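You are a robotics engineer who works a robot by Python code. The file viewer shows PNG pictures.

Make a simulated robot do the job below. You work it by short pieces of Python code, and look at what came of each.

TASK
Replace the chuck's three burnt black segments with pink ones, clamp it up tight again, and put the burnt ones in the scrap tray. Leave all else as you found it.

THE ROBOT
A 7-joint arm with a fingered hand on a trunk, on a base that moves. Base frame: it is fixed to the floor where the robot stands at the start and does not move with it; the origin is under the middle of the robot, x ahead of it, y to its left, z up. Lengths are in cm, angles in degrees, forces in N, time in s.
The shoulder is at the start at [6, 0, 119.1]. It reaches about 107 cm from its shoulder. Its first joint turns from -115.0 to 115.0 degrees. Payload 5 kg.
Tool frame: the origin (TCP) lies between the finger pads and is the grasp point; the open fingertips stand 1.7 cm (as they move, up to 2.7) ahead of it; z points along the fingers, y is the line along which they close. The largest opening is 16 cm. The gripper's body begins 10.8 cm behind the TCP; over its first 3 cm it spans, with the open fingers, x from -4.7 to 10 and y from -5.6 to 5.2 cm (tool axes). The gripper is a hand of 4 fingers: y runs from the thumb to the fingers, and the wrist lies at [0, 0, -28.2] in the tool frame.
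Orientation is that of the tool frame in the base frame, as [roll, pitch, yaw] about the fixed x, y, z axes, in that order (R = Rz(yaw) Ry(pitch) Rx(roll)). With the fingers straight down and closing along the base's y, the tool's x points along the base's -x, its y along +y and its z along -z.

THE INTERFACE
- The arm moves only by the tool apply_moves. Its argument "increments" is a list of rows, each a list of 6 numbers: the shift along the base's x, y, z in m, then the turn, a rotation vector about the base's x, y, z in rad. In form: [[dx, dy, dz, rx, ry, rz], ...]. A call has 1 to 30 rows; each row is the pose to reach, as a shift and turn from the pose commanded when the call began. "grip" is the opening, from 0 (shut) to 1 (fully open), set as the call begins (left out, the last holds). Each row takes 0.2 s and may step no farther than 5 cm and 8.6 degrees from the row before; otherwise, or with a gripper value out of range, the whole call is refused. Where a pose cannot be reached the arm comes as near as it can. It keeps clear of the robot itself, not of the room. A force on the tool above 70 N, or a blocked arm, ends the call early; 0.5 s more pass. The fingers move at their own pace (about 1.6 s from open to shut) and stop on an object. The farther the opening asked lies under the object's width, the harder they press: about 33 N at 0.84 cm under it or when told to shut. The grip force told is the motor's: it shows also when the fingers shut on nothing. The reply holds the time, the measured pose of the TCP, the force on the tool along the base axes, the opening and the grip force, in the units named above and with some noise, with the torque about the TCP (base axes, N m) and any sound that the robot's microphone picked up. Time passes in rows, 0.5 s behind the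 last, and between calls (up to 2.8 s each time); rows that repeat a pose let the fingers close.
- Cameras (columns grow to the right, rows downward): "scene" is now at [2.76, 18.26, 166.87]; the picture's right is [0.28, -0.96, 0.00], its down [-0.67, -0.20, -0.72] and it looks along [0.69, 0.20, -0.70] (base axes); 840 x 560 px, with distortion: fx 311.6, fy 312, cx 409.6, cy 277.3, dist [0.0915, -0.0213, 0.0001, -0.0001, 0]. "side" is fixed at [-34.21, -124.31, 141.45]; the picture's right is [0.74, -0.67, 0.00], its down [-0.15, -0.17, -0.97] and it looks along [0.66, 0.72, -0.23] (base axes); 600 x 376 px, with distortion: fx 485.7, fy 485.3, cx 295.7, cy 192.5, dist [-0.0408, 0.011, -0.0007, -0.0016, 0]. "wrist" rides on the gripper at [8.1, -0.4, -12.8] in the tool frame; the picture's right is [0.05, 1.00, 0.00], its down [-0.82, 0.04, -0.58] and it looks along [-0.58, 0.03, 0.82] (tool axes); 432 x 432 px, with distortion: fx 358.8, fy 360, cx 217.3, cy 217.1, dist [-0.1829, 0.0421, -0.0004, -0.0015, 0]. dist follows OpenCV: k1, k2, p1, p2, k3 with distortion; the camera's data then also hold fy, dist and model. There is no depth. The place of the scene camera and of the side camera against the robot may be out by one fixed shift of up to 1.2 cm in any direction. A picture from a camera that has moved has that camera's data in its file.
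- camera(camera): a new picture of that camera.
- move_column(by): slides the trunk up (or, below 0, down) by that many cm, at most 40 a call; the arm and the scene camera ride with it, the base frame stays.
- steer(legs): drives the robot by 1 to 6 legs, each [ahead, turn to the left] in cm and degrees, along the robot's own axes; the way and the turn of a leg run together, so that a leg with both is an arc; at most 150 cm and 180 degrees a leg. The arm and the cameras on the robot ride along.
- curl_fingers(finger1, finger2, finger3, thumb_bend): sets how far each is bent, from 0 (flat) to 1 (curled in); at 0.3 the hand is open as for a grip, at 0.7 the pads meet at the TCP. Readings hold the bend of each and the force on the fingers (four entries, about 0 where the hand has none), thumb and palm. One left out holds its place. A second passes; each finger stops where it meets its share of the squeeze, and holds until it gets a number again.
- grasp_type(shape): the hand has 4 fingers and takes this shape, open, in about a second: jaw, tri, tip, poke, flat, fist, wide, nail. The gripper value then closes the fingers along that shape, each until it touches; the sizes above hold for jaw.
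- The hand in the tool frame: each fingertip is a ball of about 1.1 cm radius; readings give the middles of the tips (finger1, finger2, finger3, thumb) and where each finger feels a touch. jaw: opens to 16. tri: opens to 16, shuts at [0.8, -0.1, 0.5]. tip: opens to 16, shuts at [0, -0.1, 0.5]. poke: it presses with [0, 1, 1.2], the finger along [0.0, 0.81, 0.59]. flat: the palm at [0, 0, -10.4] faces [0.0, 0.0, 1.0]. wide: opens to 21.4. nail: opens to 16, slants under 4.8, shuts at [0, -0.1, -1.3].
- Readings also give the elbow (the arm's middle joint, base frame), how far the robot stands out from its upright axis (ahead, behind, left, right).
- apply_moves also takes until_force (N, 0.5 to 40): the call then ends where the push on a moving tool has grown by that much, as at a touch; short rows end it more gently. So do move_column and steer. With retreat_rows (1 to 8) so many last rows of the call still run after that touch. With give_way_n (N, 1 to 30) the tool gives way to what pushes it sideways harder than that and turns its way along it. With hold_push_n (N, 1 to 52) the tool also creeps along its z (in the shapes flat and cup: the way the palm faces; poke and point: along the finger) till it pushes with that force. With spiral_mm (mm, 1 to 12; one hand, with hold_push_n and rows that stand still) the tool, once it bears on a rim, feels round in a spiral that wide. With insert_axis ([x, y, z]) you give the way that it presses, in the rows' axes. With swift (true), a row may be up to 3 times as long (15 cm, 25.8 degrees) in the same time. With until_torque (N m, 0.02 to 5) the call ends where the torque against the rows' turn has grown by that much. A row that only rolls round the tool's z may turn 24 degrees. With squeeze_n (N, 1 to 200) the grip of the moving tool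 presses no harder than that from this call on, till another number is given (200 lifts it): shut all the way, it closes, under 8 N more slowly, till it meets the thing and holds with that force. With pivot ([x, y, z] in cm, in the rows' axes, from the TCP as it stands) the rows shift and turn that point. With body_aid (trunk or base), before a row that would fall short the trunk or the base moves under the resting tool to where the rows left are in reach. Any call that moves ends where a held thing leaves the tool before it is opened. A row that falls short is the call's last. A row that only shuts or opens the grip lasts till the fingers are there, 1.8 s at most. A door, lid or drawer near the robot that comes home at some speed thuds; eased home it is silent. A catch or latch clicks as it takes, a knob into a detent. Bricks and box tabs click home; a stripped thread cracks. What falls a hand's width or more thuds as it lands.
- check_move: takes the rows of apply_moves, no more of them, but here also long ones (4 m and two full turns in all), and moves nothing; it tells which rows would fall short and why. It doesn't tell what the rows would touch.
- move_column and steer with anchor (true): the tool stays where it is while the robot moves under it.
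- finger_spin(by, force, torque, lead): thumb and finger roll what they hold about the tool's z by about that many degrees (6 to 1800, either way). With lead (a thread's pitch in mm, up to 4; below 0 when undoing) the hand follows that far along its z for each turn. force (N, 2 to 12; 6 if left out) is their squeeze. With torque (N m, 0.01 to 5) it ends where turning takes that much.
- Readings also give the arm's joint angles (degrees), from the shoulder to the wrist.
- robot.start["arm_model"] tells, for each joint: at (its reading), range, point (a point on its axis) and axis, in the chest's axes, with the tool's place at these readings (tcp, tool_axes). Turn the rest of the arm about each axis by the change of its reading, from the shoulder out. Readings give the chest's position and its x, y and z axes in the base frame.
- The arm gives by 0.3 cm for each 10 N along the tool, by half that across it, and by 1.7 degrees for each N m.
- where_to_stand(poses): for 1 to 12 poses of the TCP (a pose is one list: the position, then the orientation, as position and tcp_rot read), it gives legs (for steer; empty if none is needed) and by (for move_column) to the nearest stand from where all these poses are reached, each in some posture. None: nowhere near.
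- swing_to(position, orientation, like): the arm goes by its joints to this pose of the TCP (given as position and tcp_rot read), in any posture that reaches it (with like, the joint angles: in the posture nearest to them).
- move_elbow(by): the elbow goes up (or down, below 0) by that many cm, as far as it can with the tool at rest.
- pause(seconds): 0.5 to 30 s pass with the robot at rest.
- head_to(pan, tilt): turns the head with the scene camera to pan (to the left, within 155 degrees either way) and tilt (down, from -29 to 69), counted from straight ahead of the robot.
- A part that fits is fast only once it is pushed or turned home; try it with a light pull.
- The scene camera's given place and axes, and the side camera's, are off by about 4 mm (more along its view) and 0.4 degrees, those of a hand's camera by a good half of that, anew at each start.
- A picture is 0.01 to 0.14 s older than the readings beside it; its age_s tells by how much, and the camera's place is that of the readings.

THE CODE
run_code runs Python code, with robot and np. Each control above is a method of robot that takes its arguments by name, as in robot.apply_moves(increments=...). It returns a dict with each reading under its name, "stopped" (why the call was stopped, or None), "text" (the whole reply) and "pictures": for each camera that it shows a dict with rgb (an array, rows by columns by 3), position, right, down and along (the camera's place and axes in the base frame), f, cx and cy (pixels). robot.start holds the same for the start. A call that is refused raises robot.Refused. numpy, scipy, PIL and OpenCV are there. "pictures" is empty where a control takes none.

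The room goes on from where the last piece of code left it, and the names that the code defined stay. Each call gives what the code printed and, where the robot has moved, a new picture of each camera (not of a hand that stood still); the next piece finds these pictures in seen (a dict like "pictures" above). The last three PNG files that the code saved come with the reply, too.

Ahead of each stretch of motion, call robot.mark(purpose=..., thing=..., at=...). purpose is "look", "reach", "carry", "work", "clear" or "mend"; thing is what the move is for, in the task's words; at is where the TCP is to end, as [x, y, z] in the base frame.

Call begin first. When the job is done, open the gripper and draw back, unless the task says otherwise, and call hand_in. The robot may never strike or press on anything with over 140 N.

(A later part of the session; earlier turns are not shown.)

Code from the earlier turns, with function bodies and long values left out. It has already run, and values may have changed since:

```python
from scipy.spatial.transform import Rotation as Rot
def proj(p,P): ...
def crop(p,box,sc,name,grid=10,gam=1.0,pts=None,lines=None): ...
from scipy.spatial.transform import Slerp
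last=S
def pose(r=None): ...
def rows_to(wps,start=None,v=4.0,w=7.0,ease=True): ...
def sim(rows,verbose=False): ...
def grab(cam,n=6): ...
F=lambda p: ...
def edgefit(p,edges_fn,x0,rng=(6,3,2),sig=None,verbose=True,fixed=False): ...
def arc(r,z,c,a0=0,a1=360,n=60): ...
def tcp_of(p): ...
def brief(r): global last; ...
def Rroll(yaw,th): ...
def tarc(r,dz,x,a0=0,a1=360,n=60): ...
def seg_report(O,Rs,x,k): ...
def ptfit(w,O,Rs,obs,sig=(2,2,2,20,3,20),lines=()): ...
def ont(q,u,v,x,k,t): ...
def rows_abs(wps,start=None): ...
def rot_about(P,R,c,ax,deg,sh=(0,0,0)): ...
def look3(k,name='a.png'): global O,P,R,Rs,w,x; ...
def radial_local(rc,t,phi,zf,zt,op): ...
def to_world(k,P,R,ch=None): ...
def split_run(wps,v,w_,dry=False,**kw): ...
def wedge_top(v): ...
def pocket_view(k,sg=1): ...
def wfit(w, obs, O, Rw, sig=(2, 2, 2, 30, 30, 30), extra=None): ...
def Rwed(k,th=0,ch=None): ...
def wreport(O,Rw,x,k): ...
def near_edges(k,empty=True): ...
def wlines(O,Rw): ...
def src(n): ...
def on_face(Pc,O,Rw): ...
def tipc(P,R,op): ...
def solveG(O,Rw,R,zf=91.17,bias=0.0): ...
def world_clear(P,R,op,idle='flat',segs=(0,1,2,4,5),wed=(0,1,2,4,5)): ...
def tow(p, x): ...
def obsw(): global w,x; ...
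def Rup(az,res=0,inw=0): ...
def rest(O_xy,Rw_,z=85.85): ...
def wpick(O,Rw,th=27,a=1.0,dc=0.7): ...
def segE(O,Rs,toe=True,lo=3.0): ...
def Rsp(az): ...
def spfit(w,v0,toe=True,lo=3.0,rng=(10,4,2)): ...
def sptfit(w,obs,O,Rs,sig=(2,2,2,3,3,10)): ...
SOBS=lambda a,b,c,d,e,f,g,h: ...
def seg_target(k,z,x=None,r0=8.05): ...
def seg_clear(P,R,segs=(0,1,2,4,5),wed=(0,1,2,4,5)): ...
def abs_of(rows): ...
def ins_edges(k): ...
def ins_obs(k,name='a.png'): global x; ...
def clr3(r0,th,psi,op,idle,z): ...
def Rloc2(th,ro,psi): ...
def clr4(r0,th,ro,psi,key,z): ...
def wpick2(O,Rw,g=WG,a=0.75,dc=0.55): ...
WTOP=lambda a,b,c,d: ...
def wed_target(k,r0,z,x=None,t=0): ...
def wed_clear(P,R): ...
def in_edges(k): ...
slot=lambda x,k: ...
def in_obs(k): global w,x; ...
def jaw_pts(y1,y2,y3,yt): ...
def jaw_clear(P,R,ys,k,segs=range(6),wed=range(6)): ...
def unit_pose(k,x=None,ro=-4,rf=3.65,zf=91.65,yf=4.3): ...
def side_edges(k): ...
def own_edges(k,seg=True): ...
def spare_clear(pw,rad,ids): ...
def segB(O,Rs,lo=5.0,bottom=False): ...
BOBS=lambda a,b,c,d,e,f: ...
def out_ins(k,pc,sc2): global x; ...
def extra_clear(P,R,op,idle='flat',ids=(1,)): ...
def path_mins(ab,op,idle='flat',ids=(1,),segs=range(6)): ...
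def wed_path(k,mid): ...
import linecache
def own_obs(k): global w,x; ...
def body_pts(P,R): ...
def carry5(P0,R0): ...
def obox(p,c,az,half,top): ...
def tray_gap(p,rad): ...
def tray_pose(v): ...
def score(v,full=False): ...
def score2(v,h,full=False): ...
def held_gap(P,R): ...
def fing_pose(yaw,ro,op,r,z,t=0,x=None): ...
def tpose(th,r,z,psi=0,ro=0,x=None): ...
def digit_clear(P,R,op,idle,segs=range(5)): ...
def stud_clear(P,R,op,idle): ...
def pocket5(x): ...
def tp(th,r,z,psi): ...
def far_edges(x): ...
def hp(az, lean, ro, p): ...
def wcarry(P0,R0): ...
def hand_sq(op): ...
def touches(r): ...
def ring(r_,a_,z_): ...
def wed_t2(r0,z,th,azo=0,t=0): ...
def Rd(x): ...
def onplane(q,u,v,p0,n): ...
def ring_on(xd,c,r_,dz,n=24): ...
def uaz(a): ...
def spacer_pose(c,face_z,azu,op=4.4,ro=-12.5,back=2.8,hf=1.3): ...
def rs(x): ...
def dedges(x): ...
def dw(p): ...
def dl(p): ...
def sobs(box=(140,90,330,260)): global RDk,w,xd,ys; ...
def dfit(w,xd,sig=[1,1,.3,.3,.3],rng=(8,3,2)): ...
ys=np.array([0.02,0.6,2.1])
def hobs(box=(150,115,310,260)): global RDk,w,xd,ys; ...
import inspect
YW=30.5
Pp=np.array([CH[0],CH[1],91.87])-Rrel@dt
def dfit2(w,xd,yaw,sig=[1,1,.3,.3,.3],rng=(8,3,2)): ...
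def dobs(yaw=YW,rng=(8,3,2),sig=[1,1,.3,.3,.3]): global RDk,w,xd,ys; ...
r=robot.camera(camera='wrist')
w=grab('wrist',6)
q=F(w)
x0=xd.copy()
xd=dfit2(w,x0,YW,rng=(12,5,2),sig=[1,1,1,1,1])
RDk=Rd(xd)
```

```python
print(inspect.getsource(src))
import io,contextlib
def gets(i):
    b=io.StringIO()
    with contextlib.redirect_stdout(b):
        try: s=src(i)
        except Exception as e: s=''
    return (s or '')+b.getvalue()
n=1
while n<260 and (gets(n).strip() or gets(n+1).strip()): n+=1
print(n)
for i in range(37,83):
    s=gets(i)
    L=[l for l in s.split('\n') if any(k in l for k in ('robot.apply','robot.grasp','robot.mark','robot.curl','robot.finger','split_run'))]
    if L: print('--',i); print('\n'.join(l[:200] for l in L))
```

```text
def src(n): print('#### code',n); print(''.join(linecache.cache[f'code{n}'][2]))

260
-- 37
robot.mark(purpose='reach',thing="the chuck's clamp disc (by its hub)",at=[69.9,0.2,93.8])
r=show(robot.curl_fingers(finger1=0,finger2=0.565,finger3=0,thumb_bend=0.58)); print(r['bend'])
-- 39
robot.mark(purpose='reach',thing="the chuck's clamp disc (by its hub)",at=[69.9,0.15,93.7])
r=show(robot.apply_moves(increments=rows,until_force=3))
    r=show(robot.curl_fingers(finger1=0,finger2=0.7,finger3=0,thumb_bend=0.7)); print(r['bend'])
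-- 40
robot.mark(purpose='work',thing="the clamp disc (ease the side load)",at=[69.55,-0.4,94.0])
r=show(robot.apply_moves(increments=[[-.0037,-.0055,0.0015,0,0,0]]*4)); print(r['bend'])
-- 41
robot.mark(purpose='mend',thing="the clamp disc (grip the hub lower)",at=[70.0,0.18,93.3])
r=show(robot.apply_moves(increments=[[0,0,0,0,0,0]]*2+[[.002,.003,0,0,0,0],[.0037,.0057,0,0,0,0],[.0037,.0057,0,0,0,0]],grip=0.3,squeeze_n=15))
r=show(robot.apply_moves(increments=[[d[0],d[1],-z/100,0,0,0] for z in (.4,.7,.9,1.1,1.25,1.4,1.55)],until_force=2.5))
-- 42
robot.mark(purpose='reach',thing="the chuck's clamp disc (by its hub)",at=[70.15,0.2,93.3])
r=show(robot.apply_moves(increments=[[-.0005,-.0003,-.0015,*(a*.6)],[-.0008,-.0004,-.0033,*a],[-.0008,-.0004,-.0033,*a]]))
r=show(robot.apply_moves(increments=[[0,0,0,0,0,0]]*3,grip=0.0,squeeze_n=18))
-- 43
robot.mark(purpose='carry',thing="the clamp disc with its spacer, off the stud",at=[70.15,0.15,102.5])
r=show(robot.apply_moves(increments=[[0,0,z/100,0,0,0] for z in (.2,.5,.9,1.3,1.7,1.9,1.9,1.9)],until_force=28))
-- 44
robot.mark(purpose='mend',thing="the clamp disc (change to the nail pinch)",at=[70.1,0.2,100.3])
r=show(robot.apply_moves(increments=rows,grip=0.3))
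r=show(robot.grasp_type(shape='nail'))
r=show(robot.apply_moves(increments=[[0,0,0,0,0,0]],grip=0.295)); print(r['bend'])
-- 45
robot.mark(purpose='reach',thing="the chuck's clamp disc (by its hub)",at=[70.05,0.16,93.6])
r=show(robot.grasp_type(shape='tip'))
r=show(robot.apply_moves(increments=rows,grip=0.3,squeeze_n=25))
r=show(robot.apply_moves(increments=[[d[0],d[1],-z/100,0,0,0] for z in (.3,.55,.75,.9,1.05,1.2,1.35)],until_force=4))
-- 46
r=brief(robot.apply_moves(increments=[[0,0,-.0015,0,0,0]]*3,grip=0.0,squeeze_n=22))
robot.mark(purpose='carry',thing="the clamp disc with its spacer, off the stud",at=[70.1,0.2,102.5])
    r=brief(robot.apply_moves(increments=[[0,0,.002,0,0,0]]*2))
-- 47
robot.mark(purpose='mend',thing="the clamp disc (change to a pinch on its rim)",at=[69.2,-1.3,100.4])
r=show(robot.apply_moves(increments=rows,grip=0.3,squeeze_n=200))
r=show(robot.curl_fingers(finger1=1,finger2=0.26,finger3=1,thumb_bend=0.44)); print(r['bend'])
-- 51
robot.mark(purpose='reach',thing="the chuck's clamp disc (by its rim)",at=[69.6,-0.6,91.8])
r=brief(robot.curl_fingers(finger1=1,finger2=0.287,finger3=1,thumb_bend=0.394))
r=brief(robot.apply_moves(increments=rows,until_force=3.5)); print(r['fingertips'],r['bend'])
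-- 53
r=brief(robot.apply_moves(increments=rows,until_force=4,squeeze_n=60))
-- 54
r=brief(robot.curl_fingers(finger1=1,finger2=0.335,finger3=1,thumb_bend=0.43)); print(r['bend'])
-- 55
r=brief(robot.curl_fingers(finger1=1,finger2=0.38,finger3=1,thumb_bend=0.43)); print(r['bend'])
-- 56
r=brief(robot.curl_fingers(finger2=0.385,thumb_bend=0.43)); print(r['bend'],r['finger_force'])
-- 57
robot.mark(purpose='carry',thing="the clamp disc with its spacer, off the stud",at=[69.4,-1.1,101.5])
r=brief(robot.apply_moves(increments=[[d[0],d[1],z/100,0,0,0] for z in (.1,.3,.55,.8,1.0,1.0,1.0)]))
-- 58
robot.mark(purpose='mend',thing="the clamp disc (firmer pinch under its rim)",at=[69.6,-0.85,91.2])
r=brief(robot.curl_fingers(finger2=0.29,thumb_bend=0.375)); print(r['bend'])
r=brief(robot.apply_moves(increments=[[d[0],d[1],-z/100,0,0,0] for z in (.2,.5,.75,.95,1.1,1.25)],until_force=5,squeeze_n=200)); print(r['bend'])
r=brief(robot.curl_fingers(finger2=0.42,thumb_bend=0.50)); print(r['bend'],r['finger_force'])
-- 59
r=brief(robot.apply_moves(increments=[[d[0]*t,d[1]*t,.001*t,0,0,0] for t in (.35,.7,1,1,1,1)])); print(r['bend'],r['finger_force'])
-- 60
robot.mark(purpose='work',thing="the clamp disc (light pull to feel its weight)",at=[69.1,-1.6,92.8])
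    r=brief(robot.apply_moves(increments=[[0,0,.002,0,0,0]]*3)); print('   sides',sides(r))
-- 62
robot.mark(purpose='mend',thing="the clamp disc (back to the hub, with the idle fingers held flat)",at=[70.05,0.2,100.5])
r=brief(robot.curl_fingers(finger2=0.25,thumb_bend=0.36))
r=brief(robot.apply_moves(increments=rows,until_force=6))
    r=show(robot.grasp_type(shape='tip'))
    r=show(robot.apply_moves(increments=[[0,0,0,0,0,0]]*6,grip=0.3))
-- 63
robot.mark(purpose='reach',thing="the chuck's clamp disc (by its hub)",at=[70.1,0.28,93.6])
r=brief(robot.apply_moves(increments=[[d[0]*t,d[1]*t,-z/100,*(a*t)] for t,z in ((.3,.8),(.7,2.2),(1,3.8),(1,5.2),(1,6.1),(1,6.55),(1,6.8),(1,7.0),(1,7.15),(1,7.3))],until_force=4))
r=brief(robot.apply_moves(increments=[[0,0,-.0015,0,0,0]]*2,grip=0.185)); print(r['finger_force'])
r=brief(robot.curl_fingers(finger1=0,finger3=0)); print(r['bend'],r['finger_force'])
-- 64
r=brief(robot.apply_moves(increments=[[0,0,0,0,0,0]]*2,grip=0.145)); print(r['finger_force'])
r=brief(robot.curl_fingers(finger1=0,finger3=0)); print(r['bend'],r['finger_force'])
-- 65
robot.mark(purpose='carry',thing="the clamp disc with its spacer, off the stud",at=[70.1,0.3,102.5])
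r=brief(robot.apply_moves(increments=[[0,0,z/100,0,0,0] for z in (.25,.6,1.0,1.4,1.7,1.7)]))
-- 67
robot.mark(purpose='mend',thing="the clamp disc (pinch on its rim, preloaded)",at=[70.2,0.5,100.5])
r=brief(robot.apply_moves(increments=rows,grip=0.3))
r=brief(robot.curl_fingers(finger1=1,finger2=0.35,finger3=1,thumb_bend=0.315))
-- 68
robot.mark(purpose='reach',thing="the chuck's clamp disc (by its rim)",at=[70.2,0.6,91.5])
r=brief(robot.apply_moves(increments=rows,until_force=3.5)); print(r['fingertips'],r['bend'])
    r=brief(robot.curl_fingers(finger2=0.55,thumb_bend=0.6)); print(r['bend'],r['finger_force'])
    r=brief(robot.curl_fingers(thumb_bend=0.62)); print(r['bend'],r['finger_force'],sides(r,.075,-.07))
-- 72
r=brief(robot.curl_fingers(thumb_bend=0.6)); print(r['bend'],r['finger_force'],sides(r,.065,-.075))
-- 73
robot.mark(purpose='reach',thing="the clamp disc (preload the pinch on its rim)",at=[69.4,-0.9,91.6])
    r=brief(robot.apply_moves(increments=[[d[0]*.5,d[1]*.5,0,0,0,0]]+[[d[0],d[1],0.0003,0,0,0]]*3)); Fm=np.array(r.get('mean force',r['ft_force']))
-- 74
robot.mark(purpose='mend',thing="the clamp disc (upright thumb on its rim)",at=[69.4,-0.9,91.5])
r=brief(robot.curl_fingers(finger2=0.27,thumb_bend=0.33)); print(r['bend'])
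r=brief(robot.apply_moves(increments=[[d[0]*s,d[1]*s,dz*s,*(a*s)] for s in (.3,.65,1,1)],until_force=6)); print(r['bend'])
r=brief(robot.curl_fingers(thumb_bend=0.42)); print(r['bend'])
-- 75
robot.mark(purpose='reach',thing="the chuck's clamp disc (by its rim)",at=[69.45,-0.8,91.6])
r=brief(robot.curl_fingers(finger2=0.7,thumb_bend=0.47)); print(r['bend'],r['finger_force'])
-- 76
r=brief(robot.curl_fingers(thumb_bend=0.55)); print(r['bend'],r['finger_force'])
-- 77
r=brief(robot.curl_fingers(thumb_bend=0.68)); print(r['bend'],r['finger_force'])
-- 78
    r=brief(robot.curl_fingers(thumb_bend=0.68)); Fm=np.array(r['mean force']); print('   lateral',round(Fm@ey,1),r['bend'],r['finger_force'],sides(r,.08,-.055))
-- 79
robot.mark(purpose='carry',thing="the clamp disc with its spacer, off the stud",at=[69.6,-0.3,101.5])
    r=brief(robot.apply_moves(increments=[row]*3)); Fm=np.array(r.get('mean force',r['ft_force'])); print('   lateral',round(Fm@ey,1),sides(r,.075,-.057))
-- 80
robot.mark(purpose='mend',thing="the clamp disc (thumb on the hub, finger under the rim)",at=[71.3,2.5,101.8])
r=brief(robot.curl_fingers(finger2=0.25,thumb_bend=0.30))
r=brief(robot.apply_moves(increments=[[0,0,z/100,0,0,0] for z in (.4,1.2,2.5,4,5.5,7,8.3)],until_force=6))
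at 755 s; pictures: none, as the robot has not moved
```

```python
ks=sorted(int(k[4:]) for k in linecache.cache if k.startswith('code') and k[4:].isdigit()); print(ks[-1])
for i in list(range(91,97))+list(range(ks[-1]-24,ks[-1]-9)):
    s=gets(i); print(s[:1300])
```

```text
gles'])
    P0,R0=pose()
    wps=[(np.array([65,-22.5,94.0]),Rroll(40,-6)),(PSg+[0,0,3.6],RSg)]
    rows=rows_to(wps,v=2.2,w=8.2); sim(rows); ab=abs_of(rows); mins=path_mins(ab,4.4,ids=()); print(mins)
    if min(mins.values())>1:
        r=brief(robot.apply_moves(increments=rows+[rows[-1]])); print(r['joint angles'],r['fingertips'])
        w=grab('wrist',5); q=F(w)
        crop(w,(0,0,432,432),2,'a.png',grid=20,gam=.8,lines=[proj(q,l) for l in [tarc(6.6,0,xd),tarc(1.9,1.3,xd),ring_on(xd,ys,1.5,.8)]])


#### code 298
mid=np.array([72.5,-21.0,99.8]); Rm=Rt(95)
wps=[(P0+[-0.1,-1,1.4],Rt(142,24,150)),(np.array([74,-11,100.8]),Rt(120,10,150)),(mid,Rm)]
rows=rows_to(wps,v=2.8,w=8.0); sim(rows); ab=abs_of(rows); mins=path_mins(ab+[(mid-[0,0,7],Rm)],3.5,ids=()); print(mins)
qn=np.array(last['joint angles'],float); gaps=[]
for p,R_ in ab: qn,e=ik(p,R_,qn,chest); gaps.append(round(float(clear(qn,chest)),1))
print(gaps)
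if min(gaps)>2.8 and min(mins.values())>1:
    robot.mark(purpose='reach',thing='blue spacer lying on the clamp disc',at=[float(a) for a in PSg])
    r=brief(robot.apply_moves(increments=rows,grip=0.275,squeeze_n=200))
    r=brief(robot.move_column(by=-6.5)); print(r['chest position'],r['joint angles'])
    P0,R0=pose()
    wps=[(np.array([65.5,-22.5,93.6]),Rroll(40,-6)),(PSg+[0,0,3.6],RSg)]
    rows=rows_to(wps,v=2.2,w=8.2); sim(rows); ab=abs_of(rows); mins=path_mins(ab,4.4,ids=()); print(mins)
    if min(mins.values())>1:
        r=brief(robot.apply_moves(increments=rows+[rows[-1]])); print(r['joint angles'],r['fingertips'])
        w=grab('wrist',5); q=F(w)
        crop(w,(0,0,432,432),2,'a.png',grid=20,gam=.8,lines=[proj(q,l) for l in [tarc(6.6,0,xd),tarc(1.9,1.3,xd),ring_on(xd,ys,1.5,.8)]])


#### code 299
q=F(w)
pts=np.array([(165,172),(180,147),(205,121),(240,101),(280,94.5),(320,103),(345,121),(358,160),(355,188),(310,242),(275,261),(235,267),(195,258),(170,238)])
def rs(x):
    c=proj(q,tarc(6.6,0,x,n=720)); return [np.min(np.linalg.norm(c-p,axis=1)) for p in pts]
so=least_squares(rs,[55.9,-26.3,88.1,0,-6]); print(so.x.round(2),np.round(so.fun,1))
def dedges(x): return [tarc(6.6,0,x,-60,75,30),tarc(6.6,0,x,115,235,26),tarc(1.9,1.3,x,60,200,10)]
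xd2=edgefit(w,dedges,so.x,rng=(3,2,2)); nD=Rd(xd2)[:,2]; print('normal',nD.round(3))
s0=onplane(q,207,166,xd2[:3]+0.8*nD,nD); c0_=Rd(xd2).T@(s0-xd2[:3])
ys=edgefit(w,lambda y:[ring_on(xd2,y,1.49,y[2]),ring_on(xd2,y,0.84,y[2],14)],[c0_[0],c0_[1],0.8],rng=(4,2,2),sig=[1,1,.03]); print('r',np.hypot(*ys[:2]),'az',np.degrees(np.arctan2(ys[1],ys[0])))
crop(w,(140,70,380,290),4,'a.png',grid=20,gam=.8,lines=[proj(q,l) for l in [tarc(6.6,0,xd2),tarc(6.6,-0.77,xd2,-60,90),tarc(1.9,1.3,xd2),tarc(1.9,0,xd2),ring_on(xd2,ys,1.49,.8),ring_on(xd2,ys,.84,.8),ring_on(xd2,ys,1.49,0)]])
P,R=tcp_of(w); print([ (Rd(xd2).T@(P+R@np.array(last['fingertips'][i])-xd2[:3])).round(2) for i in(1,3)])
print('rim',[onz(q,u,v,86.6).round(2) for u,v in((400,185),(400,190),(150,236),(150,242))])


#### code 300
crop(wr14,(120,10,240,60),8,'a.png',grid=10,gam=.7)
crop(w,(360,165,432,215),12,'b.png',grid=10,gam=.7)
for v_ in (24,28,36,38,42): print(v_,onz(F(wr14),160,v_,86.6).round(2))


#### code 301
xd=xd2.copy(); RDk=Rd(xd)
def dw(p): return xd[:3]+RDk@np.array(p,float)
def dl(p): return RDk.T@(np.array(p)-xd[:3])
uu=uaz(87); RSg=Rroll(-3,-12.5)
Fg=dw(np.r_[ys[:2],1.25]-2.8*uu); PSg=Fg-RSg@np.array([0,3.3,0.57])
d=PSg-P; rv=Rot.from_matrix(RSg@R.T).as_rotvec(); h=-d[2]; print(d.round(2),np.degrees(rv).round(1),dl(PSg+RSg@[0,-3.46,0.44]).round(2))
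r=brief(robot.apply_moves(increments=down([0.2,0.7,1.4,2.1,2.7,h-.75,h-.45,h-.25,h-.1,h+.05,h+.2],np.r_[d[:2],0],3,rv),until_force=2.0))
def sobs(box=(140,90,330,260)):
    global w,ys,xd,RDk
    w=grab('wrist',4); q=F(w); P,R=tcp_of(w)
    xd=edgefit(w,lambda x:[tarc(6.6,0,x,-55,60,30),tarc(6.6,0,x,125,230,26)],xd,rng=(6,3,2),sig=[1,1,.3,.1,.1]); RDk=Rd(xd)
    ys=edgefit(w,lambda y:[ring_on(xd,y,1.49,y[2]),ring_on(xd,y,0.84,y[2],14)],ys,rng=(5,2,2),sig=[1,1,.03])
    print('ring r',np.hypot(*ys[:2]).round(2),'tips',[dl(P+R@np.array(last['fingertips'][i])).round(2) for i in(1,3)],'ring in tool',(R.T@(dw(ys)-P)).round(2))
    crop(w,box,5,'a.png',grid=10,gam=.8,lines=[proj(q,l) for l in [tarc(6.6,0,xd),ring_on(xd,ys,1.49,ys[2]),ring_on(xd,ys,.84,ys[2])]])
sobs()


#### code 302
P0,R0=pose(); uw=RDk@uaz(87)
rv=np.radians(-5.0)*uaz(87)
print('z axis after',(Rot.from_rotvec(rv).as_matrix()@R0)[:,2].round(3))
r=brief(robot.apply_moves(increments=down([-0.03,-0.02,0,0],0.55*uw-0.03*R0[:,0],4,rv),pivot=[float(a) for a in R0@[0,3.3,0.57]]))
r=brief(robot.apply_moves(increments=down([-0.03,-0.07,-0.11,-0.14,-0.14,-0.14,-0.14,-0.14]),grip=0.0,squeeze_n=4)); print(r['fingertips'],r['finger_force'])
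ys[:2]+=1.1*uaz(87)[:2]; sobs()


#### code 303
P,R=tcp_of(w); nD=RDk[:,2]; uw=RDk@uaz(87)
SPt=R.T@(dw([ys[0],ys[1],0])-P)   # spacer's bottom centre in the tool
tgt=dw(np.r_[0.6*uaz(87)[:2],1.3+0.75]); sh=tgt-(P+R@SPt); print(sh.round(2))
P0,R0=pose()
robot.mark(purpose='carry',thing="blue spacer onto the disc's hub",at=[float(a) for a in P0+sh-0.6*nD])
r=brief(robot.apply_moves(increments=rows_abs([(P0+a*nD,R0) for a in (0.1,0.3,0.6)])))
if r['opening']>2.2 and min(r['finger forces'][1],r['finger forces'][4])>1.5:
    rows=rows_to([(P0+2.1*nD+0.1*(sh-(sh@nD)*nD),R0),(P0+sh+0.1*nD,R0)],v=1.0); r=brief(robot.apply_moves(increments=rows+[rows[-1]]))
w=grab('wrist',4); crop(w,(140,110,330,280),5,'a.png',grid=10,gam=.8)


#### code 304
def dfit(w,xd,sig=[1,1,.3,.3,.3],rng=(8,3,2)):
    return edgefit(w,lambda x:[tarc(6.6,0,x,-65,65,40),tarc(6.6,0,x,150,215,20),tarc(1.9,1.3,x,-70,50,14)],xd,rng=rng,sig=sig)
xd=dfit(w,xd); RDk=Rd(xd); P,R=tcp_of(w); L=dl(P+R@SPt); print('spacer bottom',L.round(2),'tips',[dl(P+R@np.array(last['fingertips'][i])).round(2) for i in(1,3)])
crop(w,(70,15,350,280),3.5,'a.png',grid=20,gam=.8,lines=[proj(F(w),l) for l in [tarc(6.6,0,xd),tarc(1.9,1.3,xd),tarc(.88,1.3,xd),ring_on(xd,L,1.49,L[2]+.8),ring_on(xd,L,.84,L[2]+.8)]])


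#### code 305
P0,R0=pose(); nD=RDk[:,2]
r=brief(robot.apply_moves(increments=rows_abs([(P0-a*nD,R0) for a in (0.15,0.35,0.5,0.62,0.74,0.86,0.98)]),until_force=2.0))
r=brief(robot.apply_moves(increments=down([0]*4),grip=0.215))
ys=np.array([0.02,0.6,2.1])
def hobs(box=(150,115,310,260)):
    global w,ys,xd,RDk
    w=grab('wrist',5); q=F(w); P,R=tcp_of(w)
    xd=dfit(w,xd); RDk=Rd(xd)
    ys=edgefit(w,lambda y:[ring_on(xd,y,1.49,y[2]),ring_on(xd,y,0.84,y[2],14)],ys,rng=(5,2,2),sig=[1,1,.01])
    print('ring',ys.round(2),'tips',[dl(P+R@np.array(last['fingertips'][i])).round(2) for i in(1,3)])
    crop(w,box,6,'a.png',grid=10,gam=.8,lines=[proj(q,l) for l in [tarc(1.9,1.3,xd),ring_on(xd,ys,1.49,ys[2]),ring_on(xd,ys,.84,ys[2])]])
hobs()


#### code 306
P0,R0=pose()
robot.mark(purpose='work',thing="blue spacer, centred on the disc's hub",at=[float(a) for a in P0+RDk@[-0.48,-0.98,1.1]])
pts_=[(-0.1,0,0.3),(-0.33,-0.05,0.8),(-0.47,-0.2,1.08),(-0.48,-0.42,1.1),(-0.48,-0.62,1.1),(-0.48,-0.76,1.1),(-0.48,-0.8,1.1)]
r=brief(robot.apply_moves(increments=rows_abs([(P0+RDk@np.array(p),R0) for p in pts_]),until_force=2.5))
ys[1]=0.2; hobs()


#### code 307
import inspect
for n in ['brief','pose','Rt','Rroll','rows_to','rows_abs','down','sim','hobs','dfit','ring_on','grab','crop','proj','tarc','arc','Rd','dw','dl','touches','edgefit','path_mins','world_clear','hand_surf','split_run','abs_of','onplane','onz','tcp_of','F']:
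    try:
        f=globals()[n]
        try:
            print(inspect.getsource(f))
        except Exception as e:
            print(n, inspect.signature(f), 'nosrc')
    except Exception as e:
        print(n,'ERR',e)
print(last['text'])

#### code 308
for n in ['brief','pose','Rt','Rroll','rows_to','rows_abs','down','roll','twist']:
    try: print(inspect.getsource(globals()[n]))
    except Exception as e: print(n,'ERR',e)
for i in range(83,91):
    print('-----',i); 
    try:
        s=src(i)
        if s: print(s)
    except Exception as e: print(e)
at 755 s; pictures: none, as the robot has not moved
```

```python
P,R=tcp_of(w); nD=RDk[:,2]
s0=onplane(F(w),306,186,xd[:3]+0.8*nD,nD); c0_=dl(s0); print(c0_,np.hypot(*c0_[:2]),s0)
robot.mark(purpose='mend',thing='blue spacer, flung onto the clamp disc when the disc slipped',at=[59.0,-31.5,93.0])
rows=[[0,0,d/100,0,0,0] for d in (0.15,0.35,0.6,0.9,1.4,2.1,2.7)]
r=brief(robot.apply_moves(increments=rows))
w=grab('wrist',5); q=F(w)
xd=dfit2(w,xd,YW,rng=(12,5,2),sig=[1,1,1,2,2]); RDk=Rd(xd)
ys=edgefit(w,lambda y:[ring_on(xd,y,1.49,y[2]),ring_on(xd,y,0.84,y[2],14)],[c0_[0],c0_[1],0.8],rng=(8,3,2),sig=[1,1,.03]); print('r',np.hypot(*ys[:2]),'az',np.degrees(np.arctan2(ys[1],ys[0])))
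crop(w,(0,0,432,432),2,'a.png',grid=50,gam=.8,lines=[proj(q,l) for l in [tarc(6.6,0,xd),tarc(1.9,1.3,xd),ring_on(xd,ys,1.49,ys[2]),ring_on(xd,ys,.84,ys[2])]])
```

```text
[ 2.936 -4.265  0.8  ] 5.177723452368327 [ 59.325 -31.663  88.982]
None [57.17, -28.55, 92.88] [-173.0, -5.2, 30.3] F [0.6, -0.1, -0.3] T [0.01, 0.0, -0.02] open 6.39 [0.0, 0.0, 0.0, 0.1, 0.0] [0.01, 4.19, 0.68] [0.0, -4.51, 0.47] idle 12.56 12.47 []
edgefit [ 56.312 -27.308  88.125  -0.158  -6.47 ] n 71 / 71 med 0.25
edgefit [ 3.264 -4.193  0.793] n 16 / 36 med 0.65
r 5.313772690357371 az -52.10110888546823
at 757 s; pictures: scene, wrist, side, a.png
```

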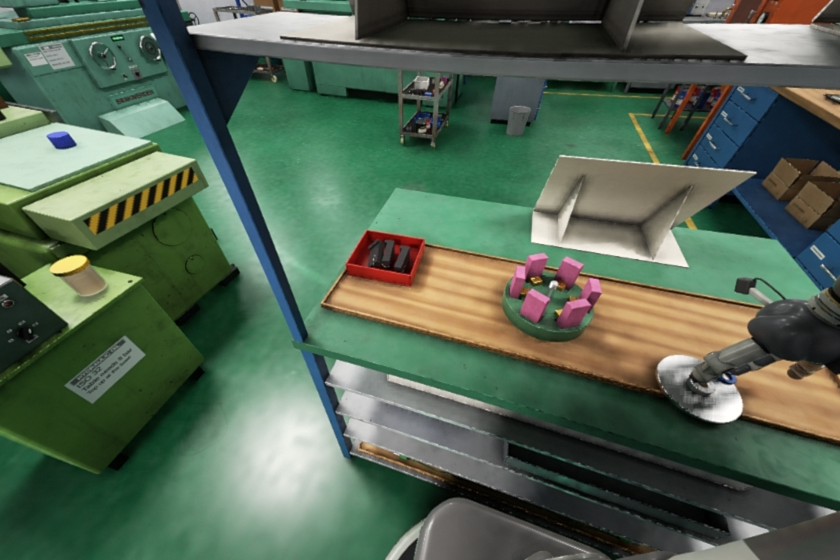

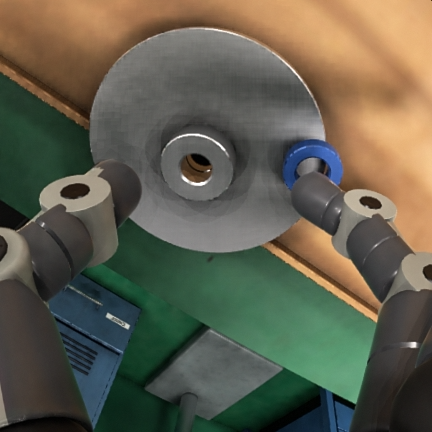

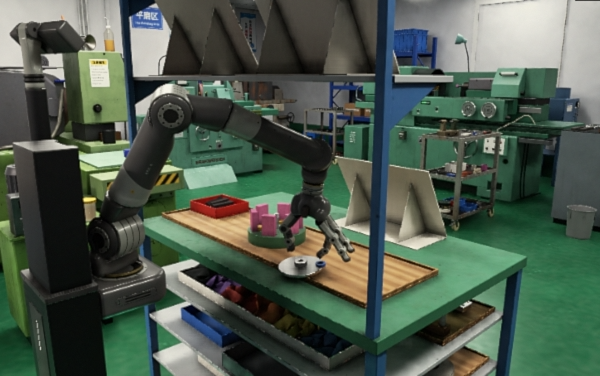

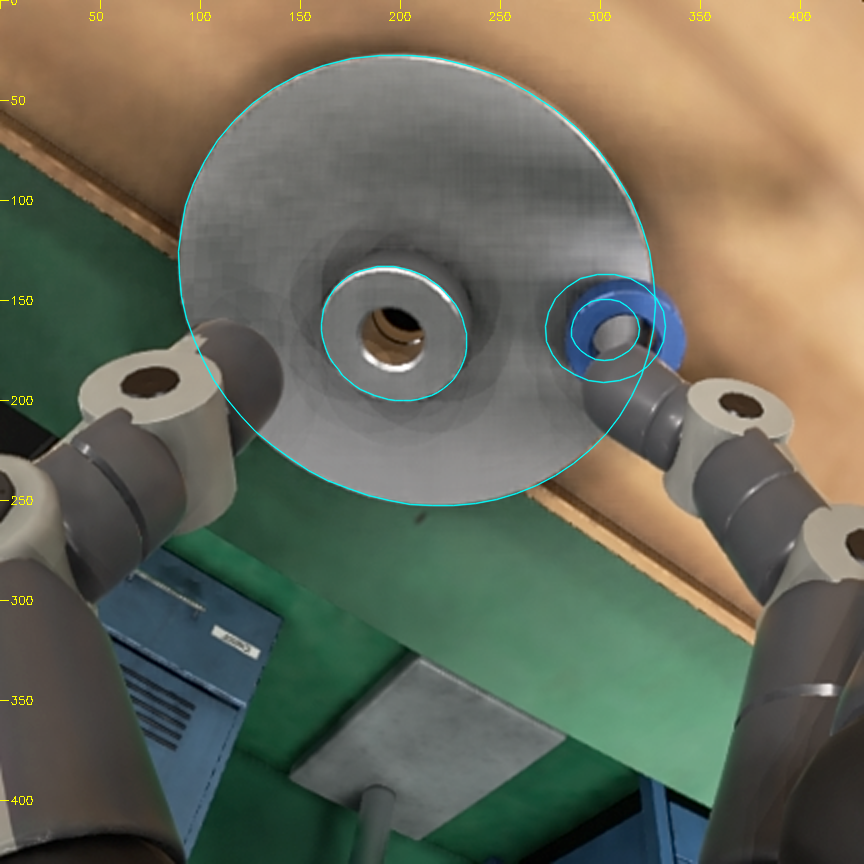

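```python
nD=RDk[:,2]
s0=onplane(q,313,171,xd[:3]+0.8*nD,nD); c0_=dl(s0); print(c0_)
def rarc(y,r_,a0,a1,n): return arc(r_,y[2],[y[0],y[1]],a0,a1,n)@Rd(xd).T+xd[:3]
ys=edgefit(w,lambda y:[rarc(y,1.49,-110,150,24),rarc(y,0.84,-70,130,12)],[c0_[0],c0_[1],0.8],rng=(4,2,2),sig=[1,1,.02]); print('r',np.hypot(*ys[:2]),'az',np.degrees(np.arctan2(ys[1],ys[0])),dw(ys))
crop(w,(260,120,370,220),8,'a.png',grid=10,gam=.8,lines=[proj(q,l) for l in [tarc(6.6,0,xd),ring_on(xd,ys,1.49,ys[2]),ring_on(xd,ys,.84,ys[2]),ring_on(xd,ys,1.49,0)]])
```

```text
[ 3.343 -4.844  0.8  ]
edgefit [ 3.277 -4.873  0.804] n 30 / 34 med 0.37
r 5.872524828096525 az -56.079193266610325 [ 59.477 -32.178  89.306]
at 757 s; pictures: a.png
```

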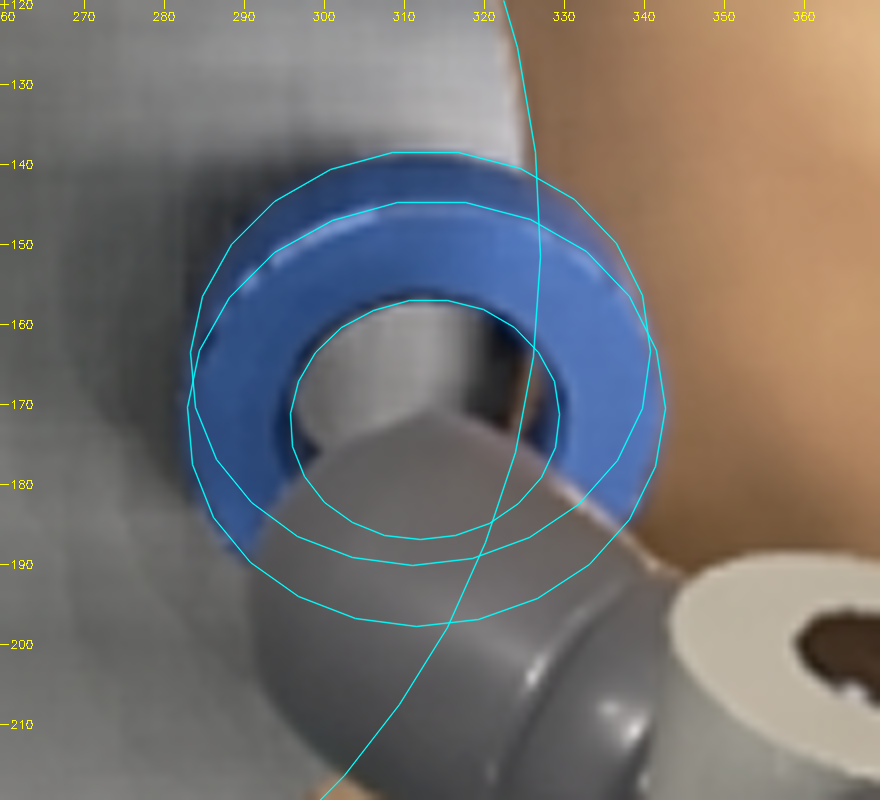

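```python
YS=65; us=uaz(YS-90)
RS=RDk@Rroll(YS,14)
th_t=np.array([0,-3.09,0.44]); fi_t=np.array([0,2.88,0.59])
Tg=dw(np.r_[ys[:2],1.42]-2.72*us); PS=Tg-RS@th_t
print('thumb',dl(Tg).round(2),'finger',dl(PS+RS@fi_t).round(2),np.linalg.norm((dl(PS+RS@fi_t)-ys)[:2]).round(2),'idle',[(PS+RS@np.array([x_,12.45,-1.5])).round(1) for x_ in(3,-3)])
nD=RDk[:,2]
rows=rows_to([(PS+2.3*nD,RS)],v=1.5,w=7); sim(rows)
print([ (dl(a[0]+a[1]@th_t)[2].round(2),dl(a[0]+a[1]@fi_t)[2].round(2)) for a in abs_of(rows)])
robot.mark(purpose='mend',thing='blue spacer at the rim of the clamp disc',at=[float(a) for a in PS])
r=brief(robot.apply_moves(increments=rows+[rows[-1]],grip=0.225))
def sobs2(yaw,box=(0,0,432,432),sc=2,sig=[1,1,.3,.7,.7],zs=.02):
    global w,ys,xd,RDk
    w=grab('wrist',5); q=F(w); P,R=tcp_of(w); o=yaw+3
    xd=edgefit(w,lambda x:[tarc(6.6,0,x,-45+o,65+o,36),tarc(6.6,0,x,150+o,205+o,18),tarc(1.9,1.3,x,-70+o,50+o,14)],xd,rng=(8,3,2),sig=sig); RDk=Rd(xd)
    ys=edgefit(w,lambda y:[ring_on(xd,y,1.49,y[2]),ring_on(xd,y,0.84,y[2],14)],ys,rng=(5,2,2),sig=[1,1,zs])
    Ry=Rot.from_euler('z',-yaw,degrees=True).as_matrix()
    print('ring',ys.round(2),'tips rel. ring bottom (x lateral, y toward thumb)',[(Ry@(dl(P+R@np.array(last['fingertips'][i]))-[ys[0],ys[1],ys[2]-.8])).round(2) for i in(1,3)])
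    crop(w,box,sc,'a.png',grid=20,gam=.8,lines=[proj(q,l) for l in [tarc(6.6,0,xd),tarc(1.9,1.3,xd),ring_on(xd,ys,1.49,ys[2]),ring_on(xd,ys,.84,ys[2])]])
sobs2(YS)
```

```text
thumb [ 0.81 -3.72  1.42] finger [ 6.03 -6.16 -0.17] 3.04 idle [array([ 72.4, -34.9,  89.5]), array([ 69.9, -40.3,  89.2])]
n 8 end q [ 62.  35.  39.  84. -47.  92. -24.] max err 0.0 min shelf gap 9.2
[(np.float64(4.69), np.float64(3.45)), (np.float64(4.57), np.float64(3.28)), (np.float64(4.4), np.float64(3.05)), (np.float64(4.24), np.float64(2.83)), (np.float64(4.07), np.float64(2.6)), (np.float64(3.9), np.float64(2.38)), (np.float64(3.78), np.float64(2.21)), (np.float64(3.72), np.float64(2.13))]
None [59.61, -32.27, 91.83] [-171.9, -2.7, 65.4] F [-0.6, 0.4, 0.6] T [0.01, -0.01, 0.01] open 3.59 [0.1, 0.0, 0.0, 0.0, 0.0] [-0.01, 2.78, 0.63] [-0.04, -3.03, 0.42] idle 12.56 12.64 []
edgefit [ 56.322 -27.272  88.169   0.174  -6.65 ] n 24 / 65 med 0.22
edgefit [ 3.301 -4.922  0.812] n 35 / 36 med 0.29
ring [ 3.3  -4.92  0.81] tips rel. ring bottom (x lateral, y toward thumb) [array([ 0.13, -2.78,  2.07]), array([0.08, 2.8 , 3.71])]
at 759 s; pictures: scene, wrist, side, a.png
```

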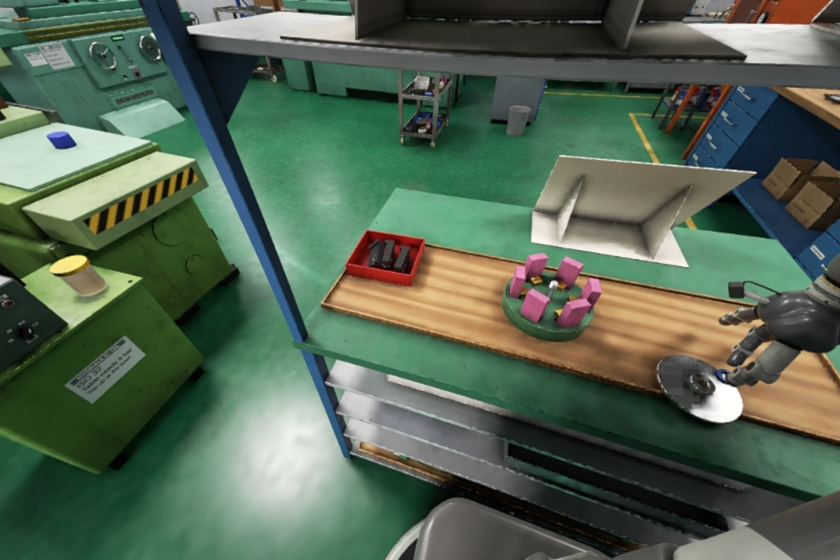

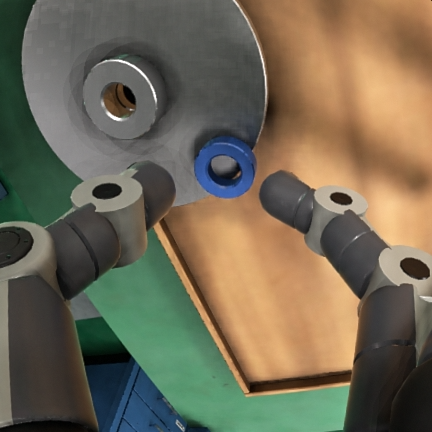

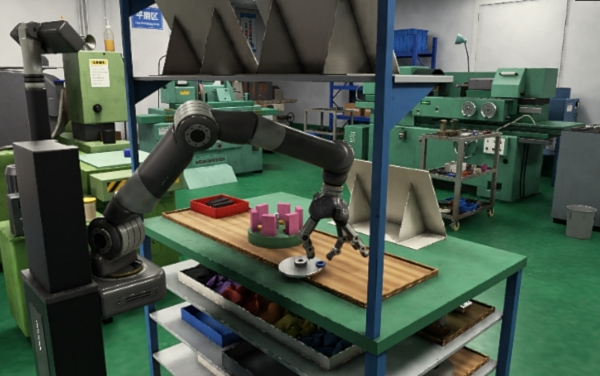

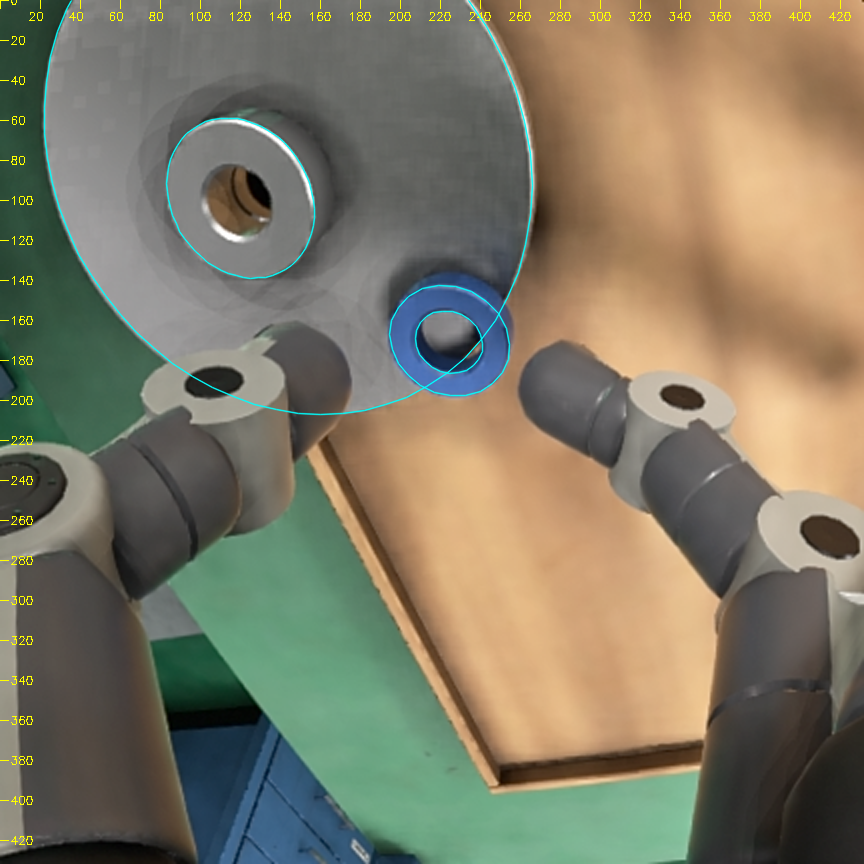

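```python
nD=RDk[:,2]; exw=RDk@uaz(YS); fdw=RDk@us
sh=-0.10*exw+0.08*fdw
rows=[[float(a) for a in np.r_[(sh*min(1,(i+1)/2)-nD*d)/100,0,0,0]] for i,d in enumerate([0.3,0.8,1.3,1.7,1.95,2.1,2.22,2.33])]
r=brief(robot.apply_moves(increments=rows,until_force=2.0))
def sobs2(yaw,box=(0,0,432,432),sc=2,sig=[1,1,.3,.7,.7],zs=.02,a0=-75):
    global w,ys,xd,RDk
    w=grab('wrist',5); q=F(w); P,R=tcp_of(w); o=yaw
    xd=edgefit(w,lambda x:[tarc(6.6,0,x,-90+o,10+o,30),tarc(6.6,0,x,60+o,140+o,24),tarc(1.9,1.3,x,0,360,30)],xd,rng=(8,3,2),sig=sig); RDk=Rd(xd)
    ys=edgefit(w,lambda y:[ring_on(xd,y,1.49,y[2]),ring_on(xd,y,0.84,y[2],14)],ys,rng=(5,2,2),sig=[1,1,zs])
    Ry=Rot.from_euler('z',-yaw,degrees=True).as_matrix()
    print('ring',ys.round(2),'tips rel. ring bottom (x lateral, y toward thumb)',[(Ry@(dl(P+R@np.array(last['fingertips'][i]))-[ys[0],ys[1],ys[2]-.8])).round(2) for i in(1,3)])
    crop(w,box,sc,'a.png',grid=20,gam=.8,lines=[proj(q,l) for l in [tarc(6.6,0,xd),tarc(1.9,1.3,xd),ring_on(xd,ys,1.49,ys[2]),ring_on(xd,ys,.84,ys[2])]])
sobs2(YS,(0,0,330,260),3)
```

```text
None [59.85, -32.49, 89.56] [-171.8, -2.5, 65.3] F [-0.7, 0.3, 0.1] T [-0.01, 0.0, 0.0] open 3.59 [0.0, 0.1, 0.0, 0.0, 0.0] [-0.01, 2.78, 0.63] [-0.04, -3.03, 0.42] idle 12.56 12.43 []
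edgefit [ 56.212 -27.221  88.046  -0.315  -6.072] n 50 / 81 med 0.2
edgefit [ 3.34  -4.914  0.82 ] n 34 / 36 med 0.27
ring [ 3.34 -4.91  0.82] tips rel. ring bottom (x lateral, y toward thumb) [array([-0.04, -2.83, -0.18]), array([-0.1 ,  2.76,  1.42])]
at 761 s; pictures: scene, wrist, side, a.png
```

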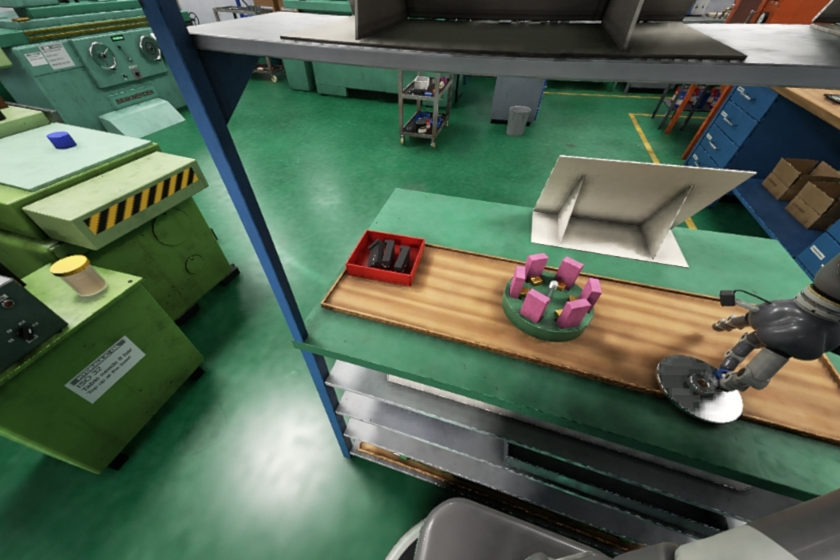

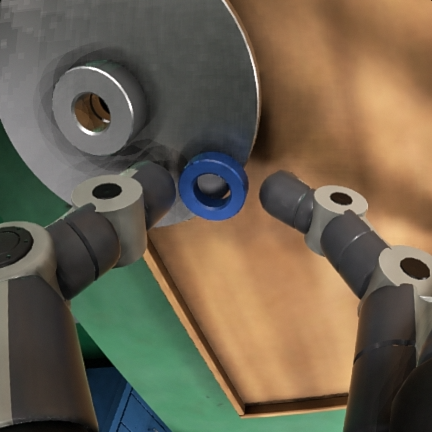

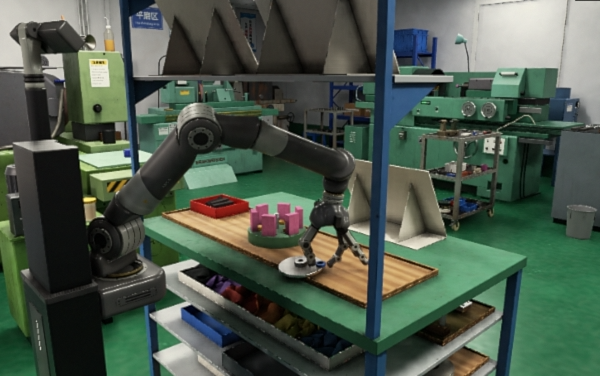

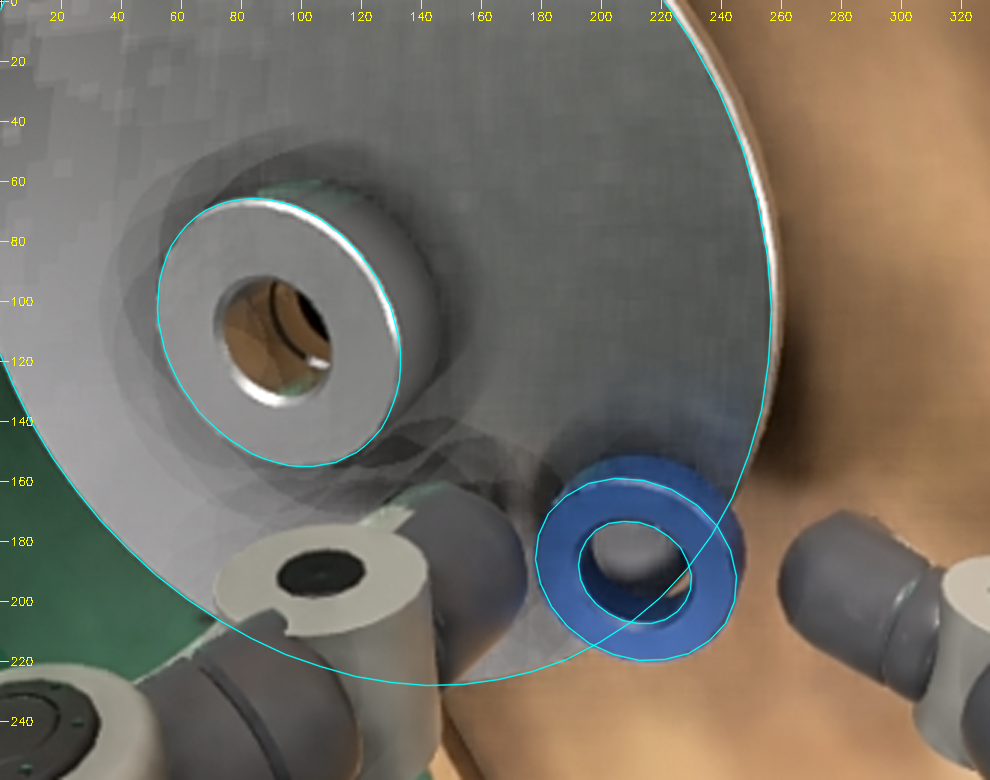

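```python
sh=0.05*exw-0.07*nD
rows=[[float(a) for a in np.r_[sh*t/100,0,0,0]] for t in (.5,1,1,1,1,1,1,1)]
r=brief(robot.apply_moves(increments=rows,grip=0.0,squeeze_n=4)); print(r['finger_force'])
sobs2(YS,(120,110,320,260),5,zs=.1)
```

```text
None [59.82, -32.5, 89.54] [-171.8, -2.5, 65.3] F [0.03, 0.12, 0.5] T [-0.02, -0.01, -0.01] open 2.62 [0.0, 2.9, 0.0, 0.0, 3.3] [-0.04, 2.34, 0.56] [0.08, -2.56, 0.44] idle 10.46 10.54 ['touch: [-, [-0.02, 1.51, 0.71], -, [-0.02, -1.58, 0.91]]']
4.0
edgefit [ 56.339 -27.191  88.127   0.149  -4.964] n 49 / 81 med 0.28
edgefit [ 3.421 -4.983  0.768] n 31 / 36 med 0.32
ring [ 3.42 -4.98  0.77] tips rel. ring bottom (x lateral, y toward thumb) [array([-0.06, -2.3 ,  0.12]), array([0.04, 2.46, 1.3 ])]
at 763 s; pictures: scene, wrist, side, a.png
```

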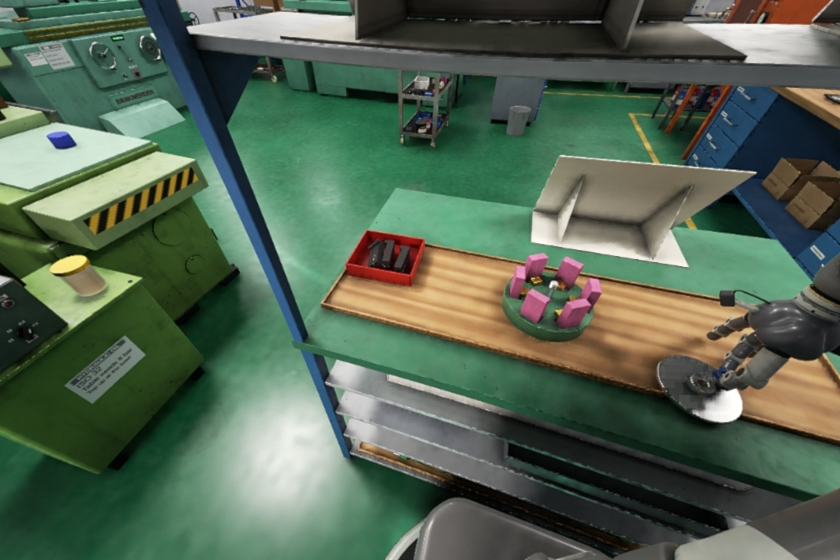

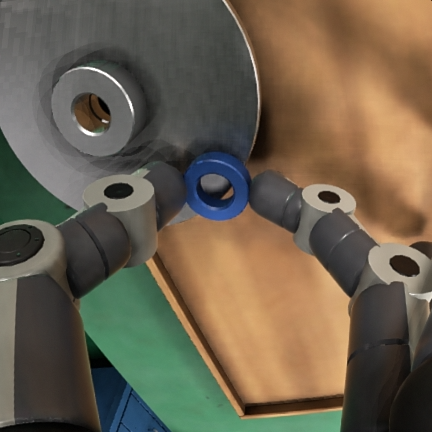

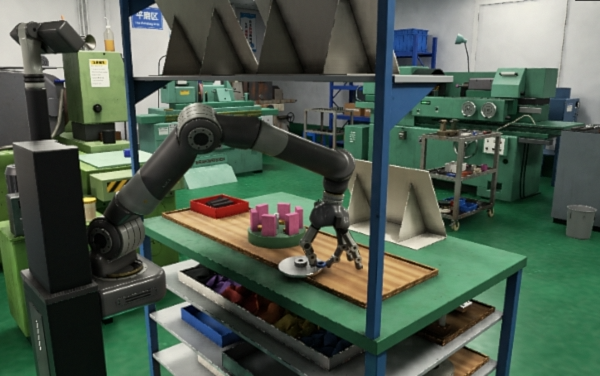

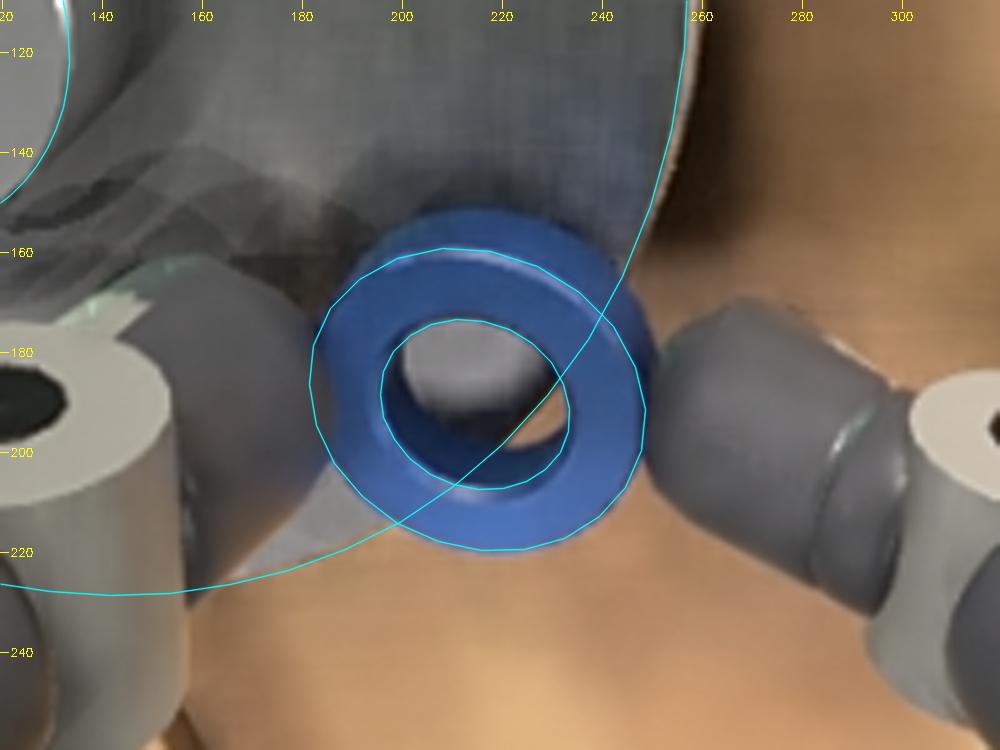

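```python
P,R=tcp_of(w); P0,R0=pose(); xd[3:]=[-0.15,-6.3]; RDk=Rd(xd); nD=RDk[:,2]
SPt=R.T@(dw([ys[0],ys[1],0])-P); SNt=R.T@nD; print(SPt.round(2))
RS2=RDk@Rroll(YS+8,14-11)
PS2=dw([0,0,1.3+0.28+0.8])-RS2@SPt+(P0-P)
robot.mark(purpose='mend',thing="blue spacer back onto the disc's hub",at=[float(a) for a in PS2-0.8*nD])
r=brief(robot.apply_moves(increments=rows_abs([(P0+a*nD,R0) for a in (0.1,0.3,0.6)])))
if r['opening']>2.3 and min(r['finger forces'][1],r['finger forces'][4])>1.5:
    mid=P0+2.2*nD+0.15*((PS2-P0)-((PS2-P0)@nD)*nD)
    Rm=Slerp([0,1],Rot.from_matrix([R0,RS2]))(.35).as_matrix()
    rows=rows_to([(mid,Rm),(PS2+0.3*nD+0.3*((P0-PS2)-((P0-PS2)@nD)*nD),RS2),(PS2,RS2)],v=1.0,w=4); sim(rows)
    print([ (np.hypot(*dl(a[0]+a[1]@th_t)[:2]).round(1),dl(a[0]+a[1]@th_t)[2].round(1)) for a in abs_of(rows)])
    r=brief(robot.apply_moves(increments=rows+[rows[-1]]))
w=grab('wrist',5); crop(w,(0,0,432,300),2.5,'a.png',grid=20,gam=.8)
```

```text
[0.02 0.09 1.04]
None [59.88, -32.31, 90.17] [-171.8, -2.5, 65.3] F [0.2, 0.2, -0.1] T [-0.02, -0.03, -0.01] open 2.29 [0.1, 0.2, 0.0, 0.0, 0.5] [-0.01, 1.82, 0.55] [-0.04, -2.19, 0.28] idle 10.46 10.54 ['touch: [-, -, -, [0.05, -1.9, 1.44]]']
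at 764 s; pictures: scene, wrist, side, a.png
```

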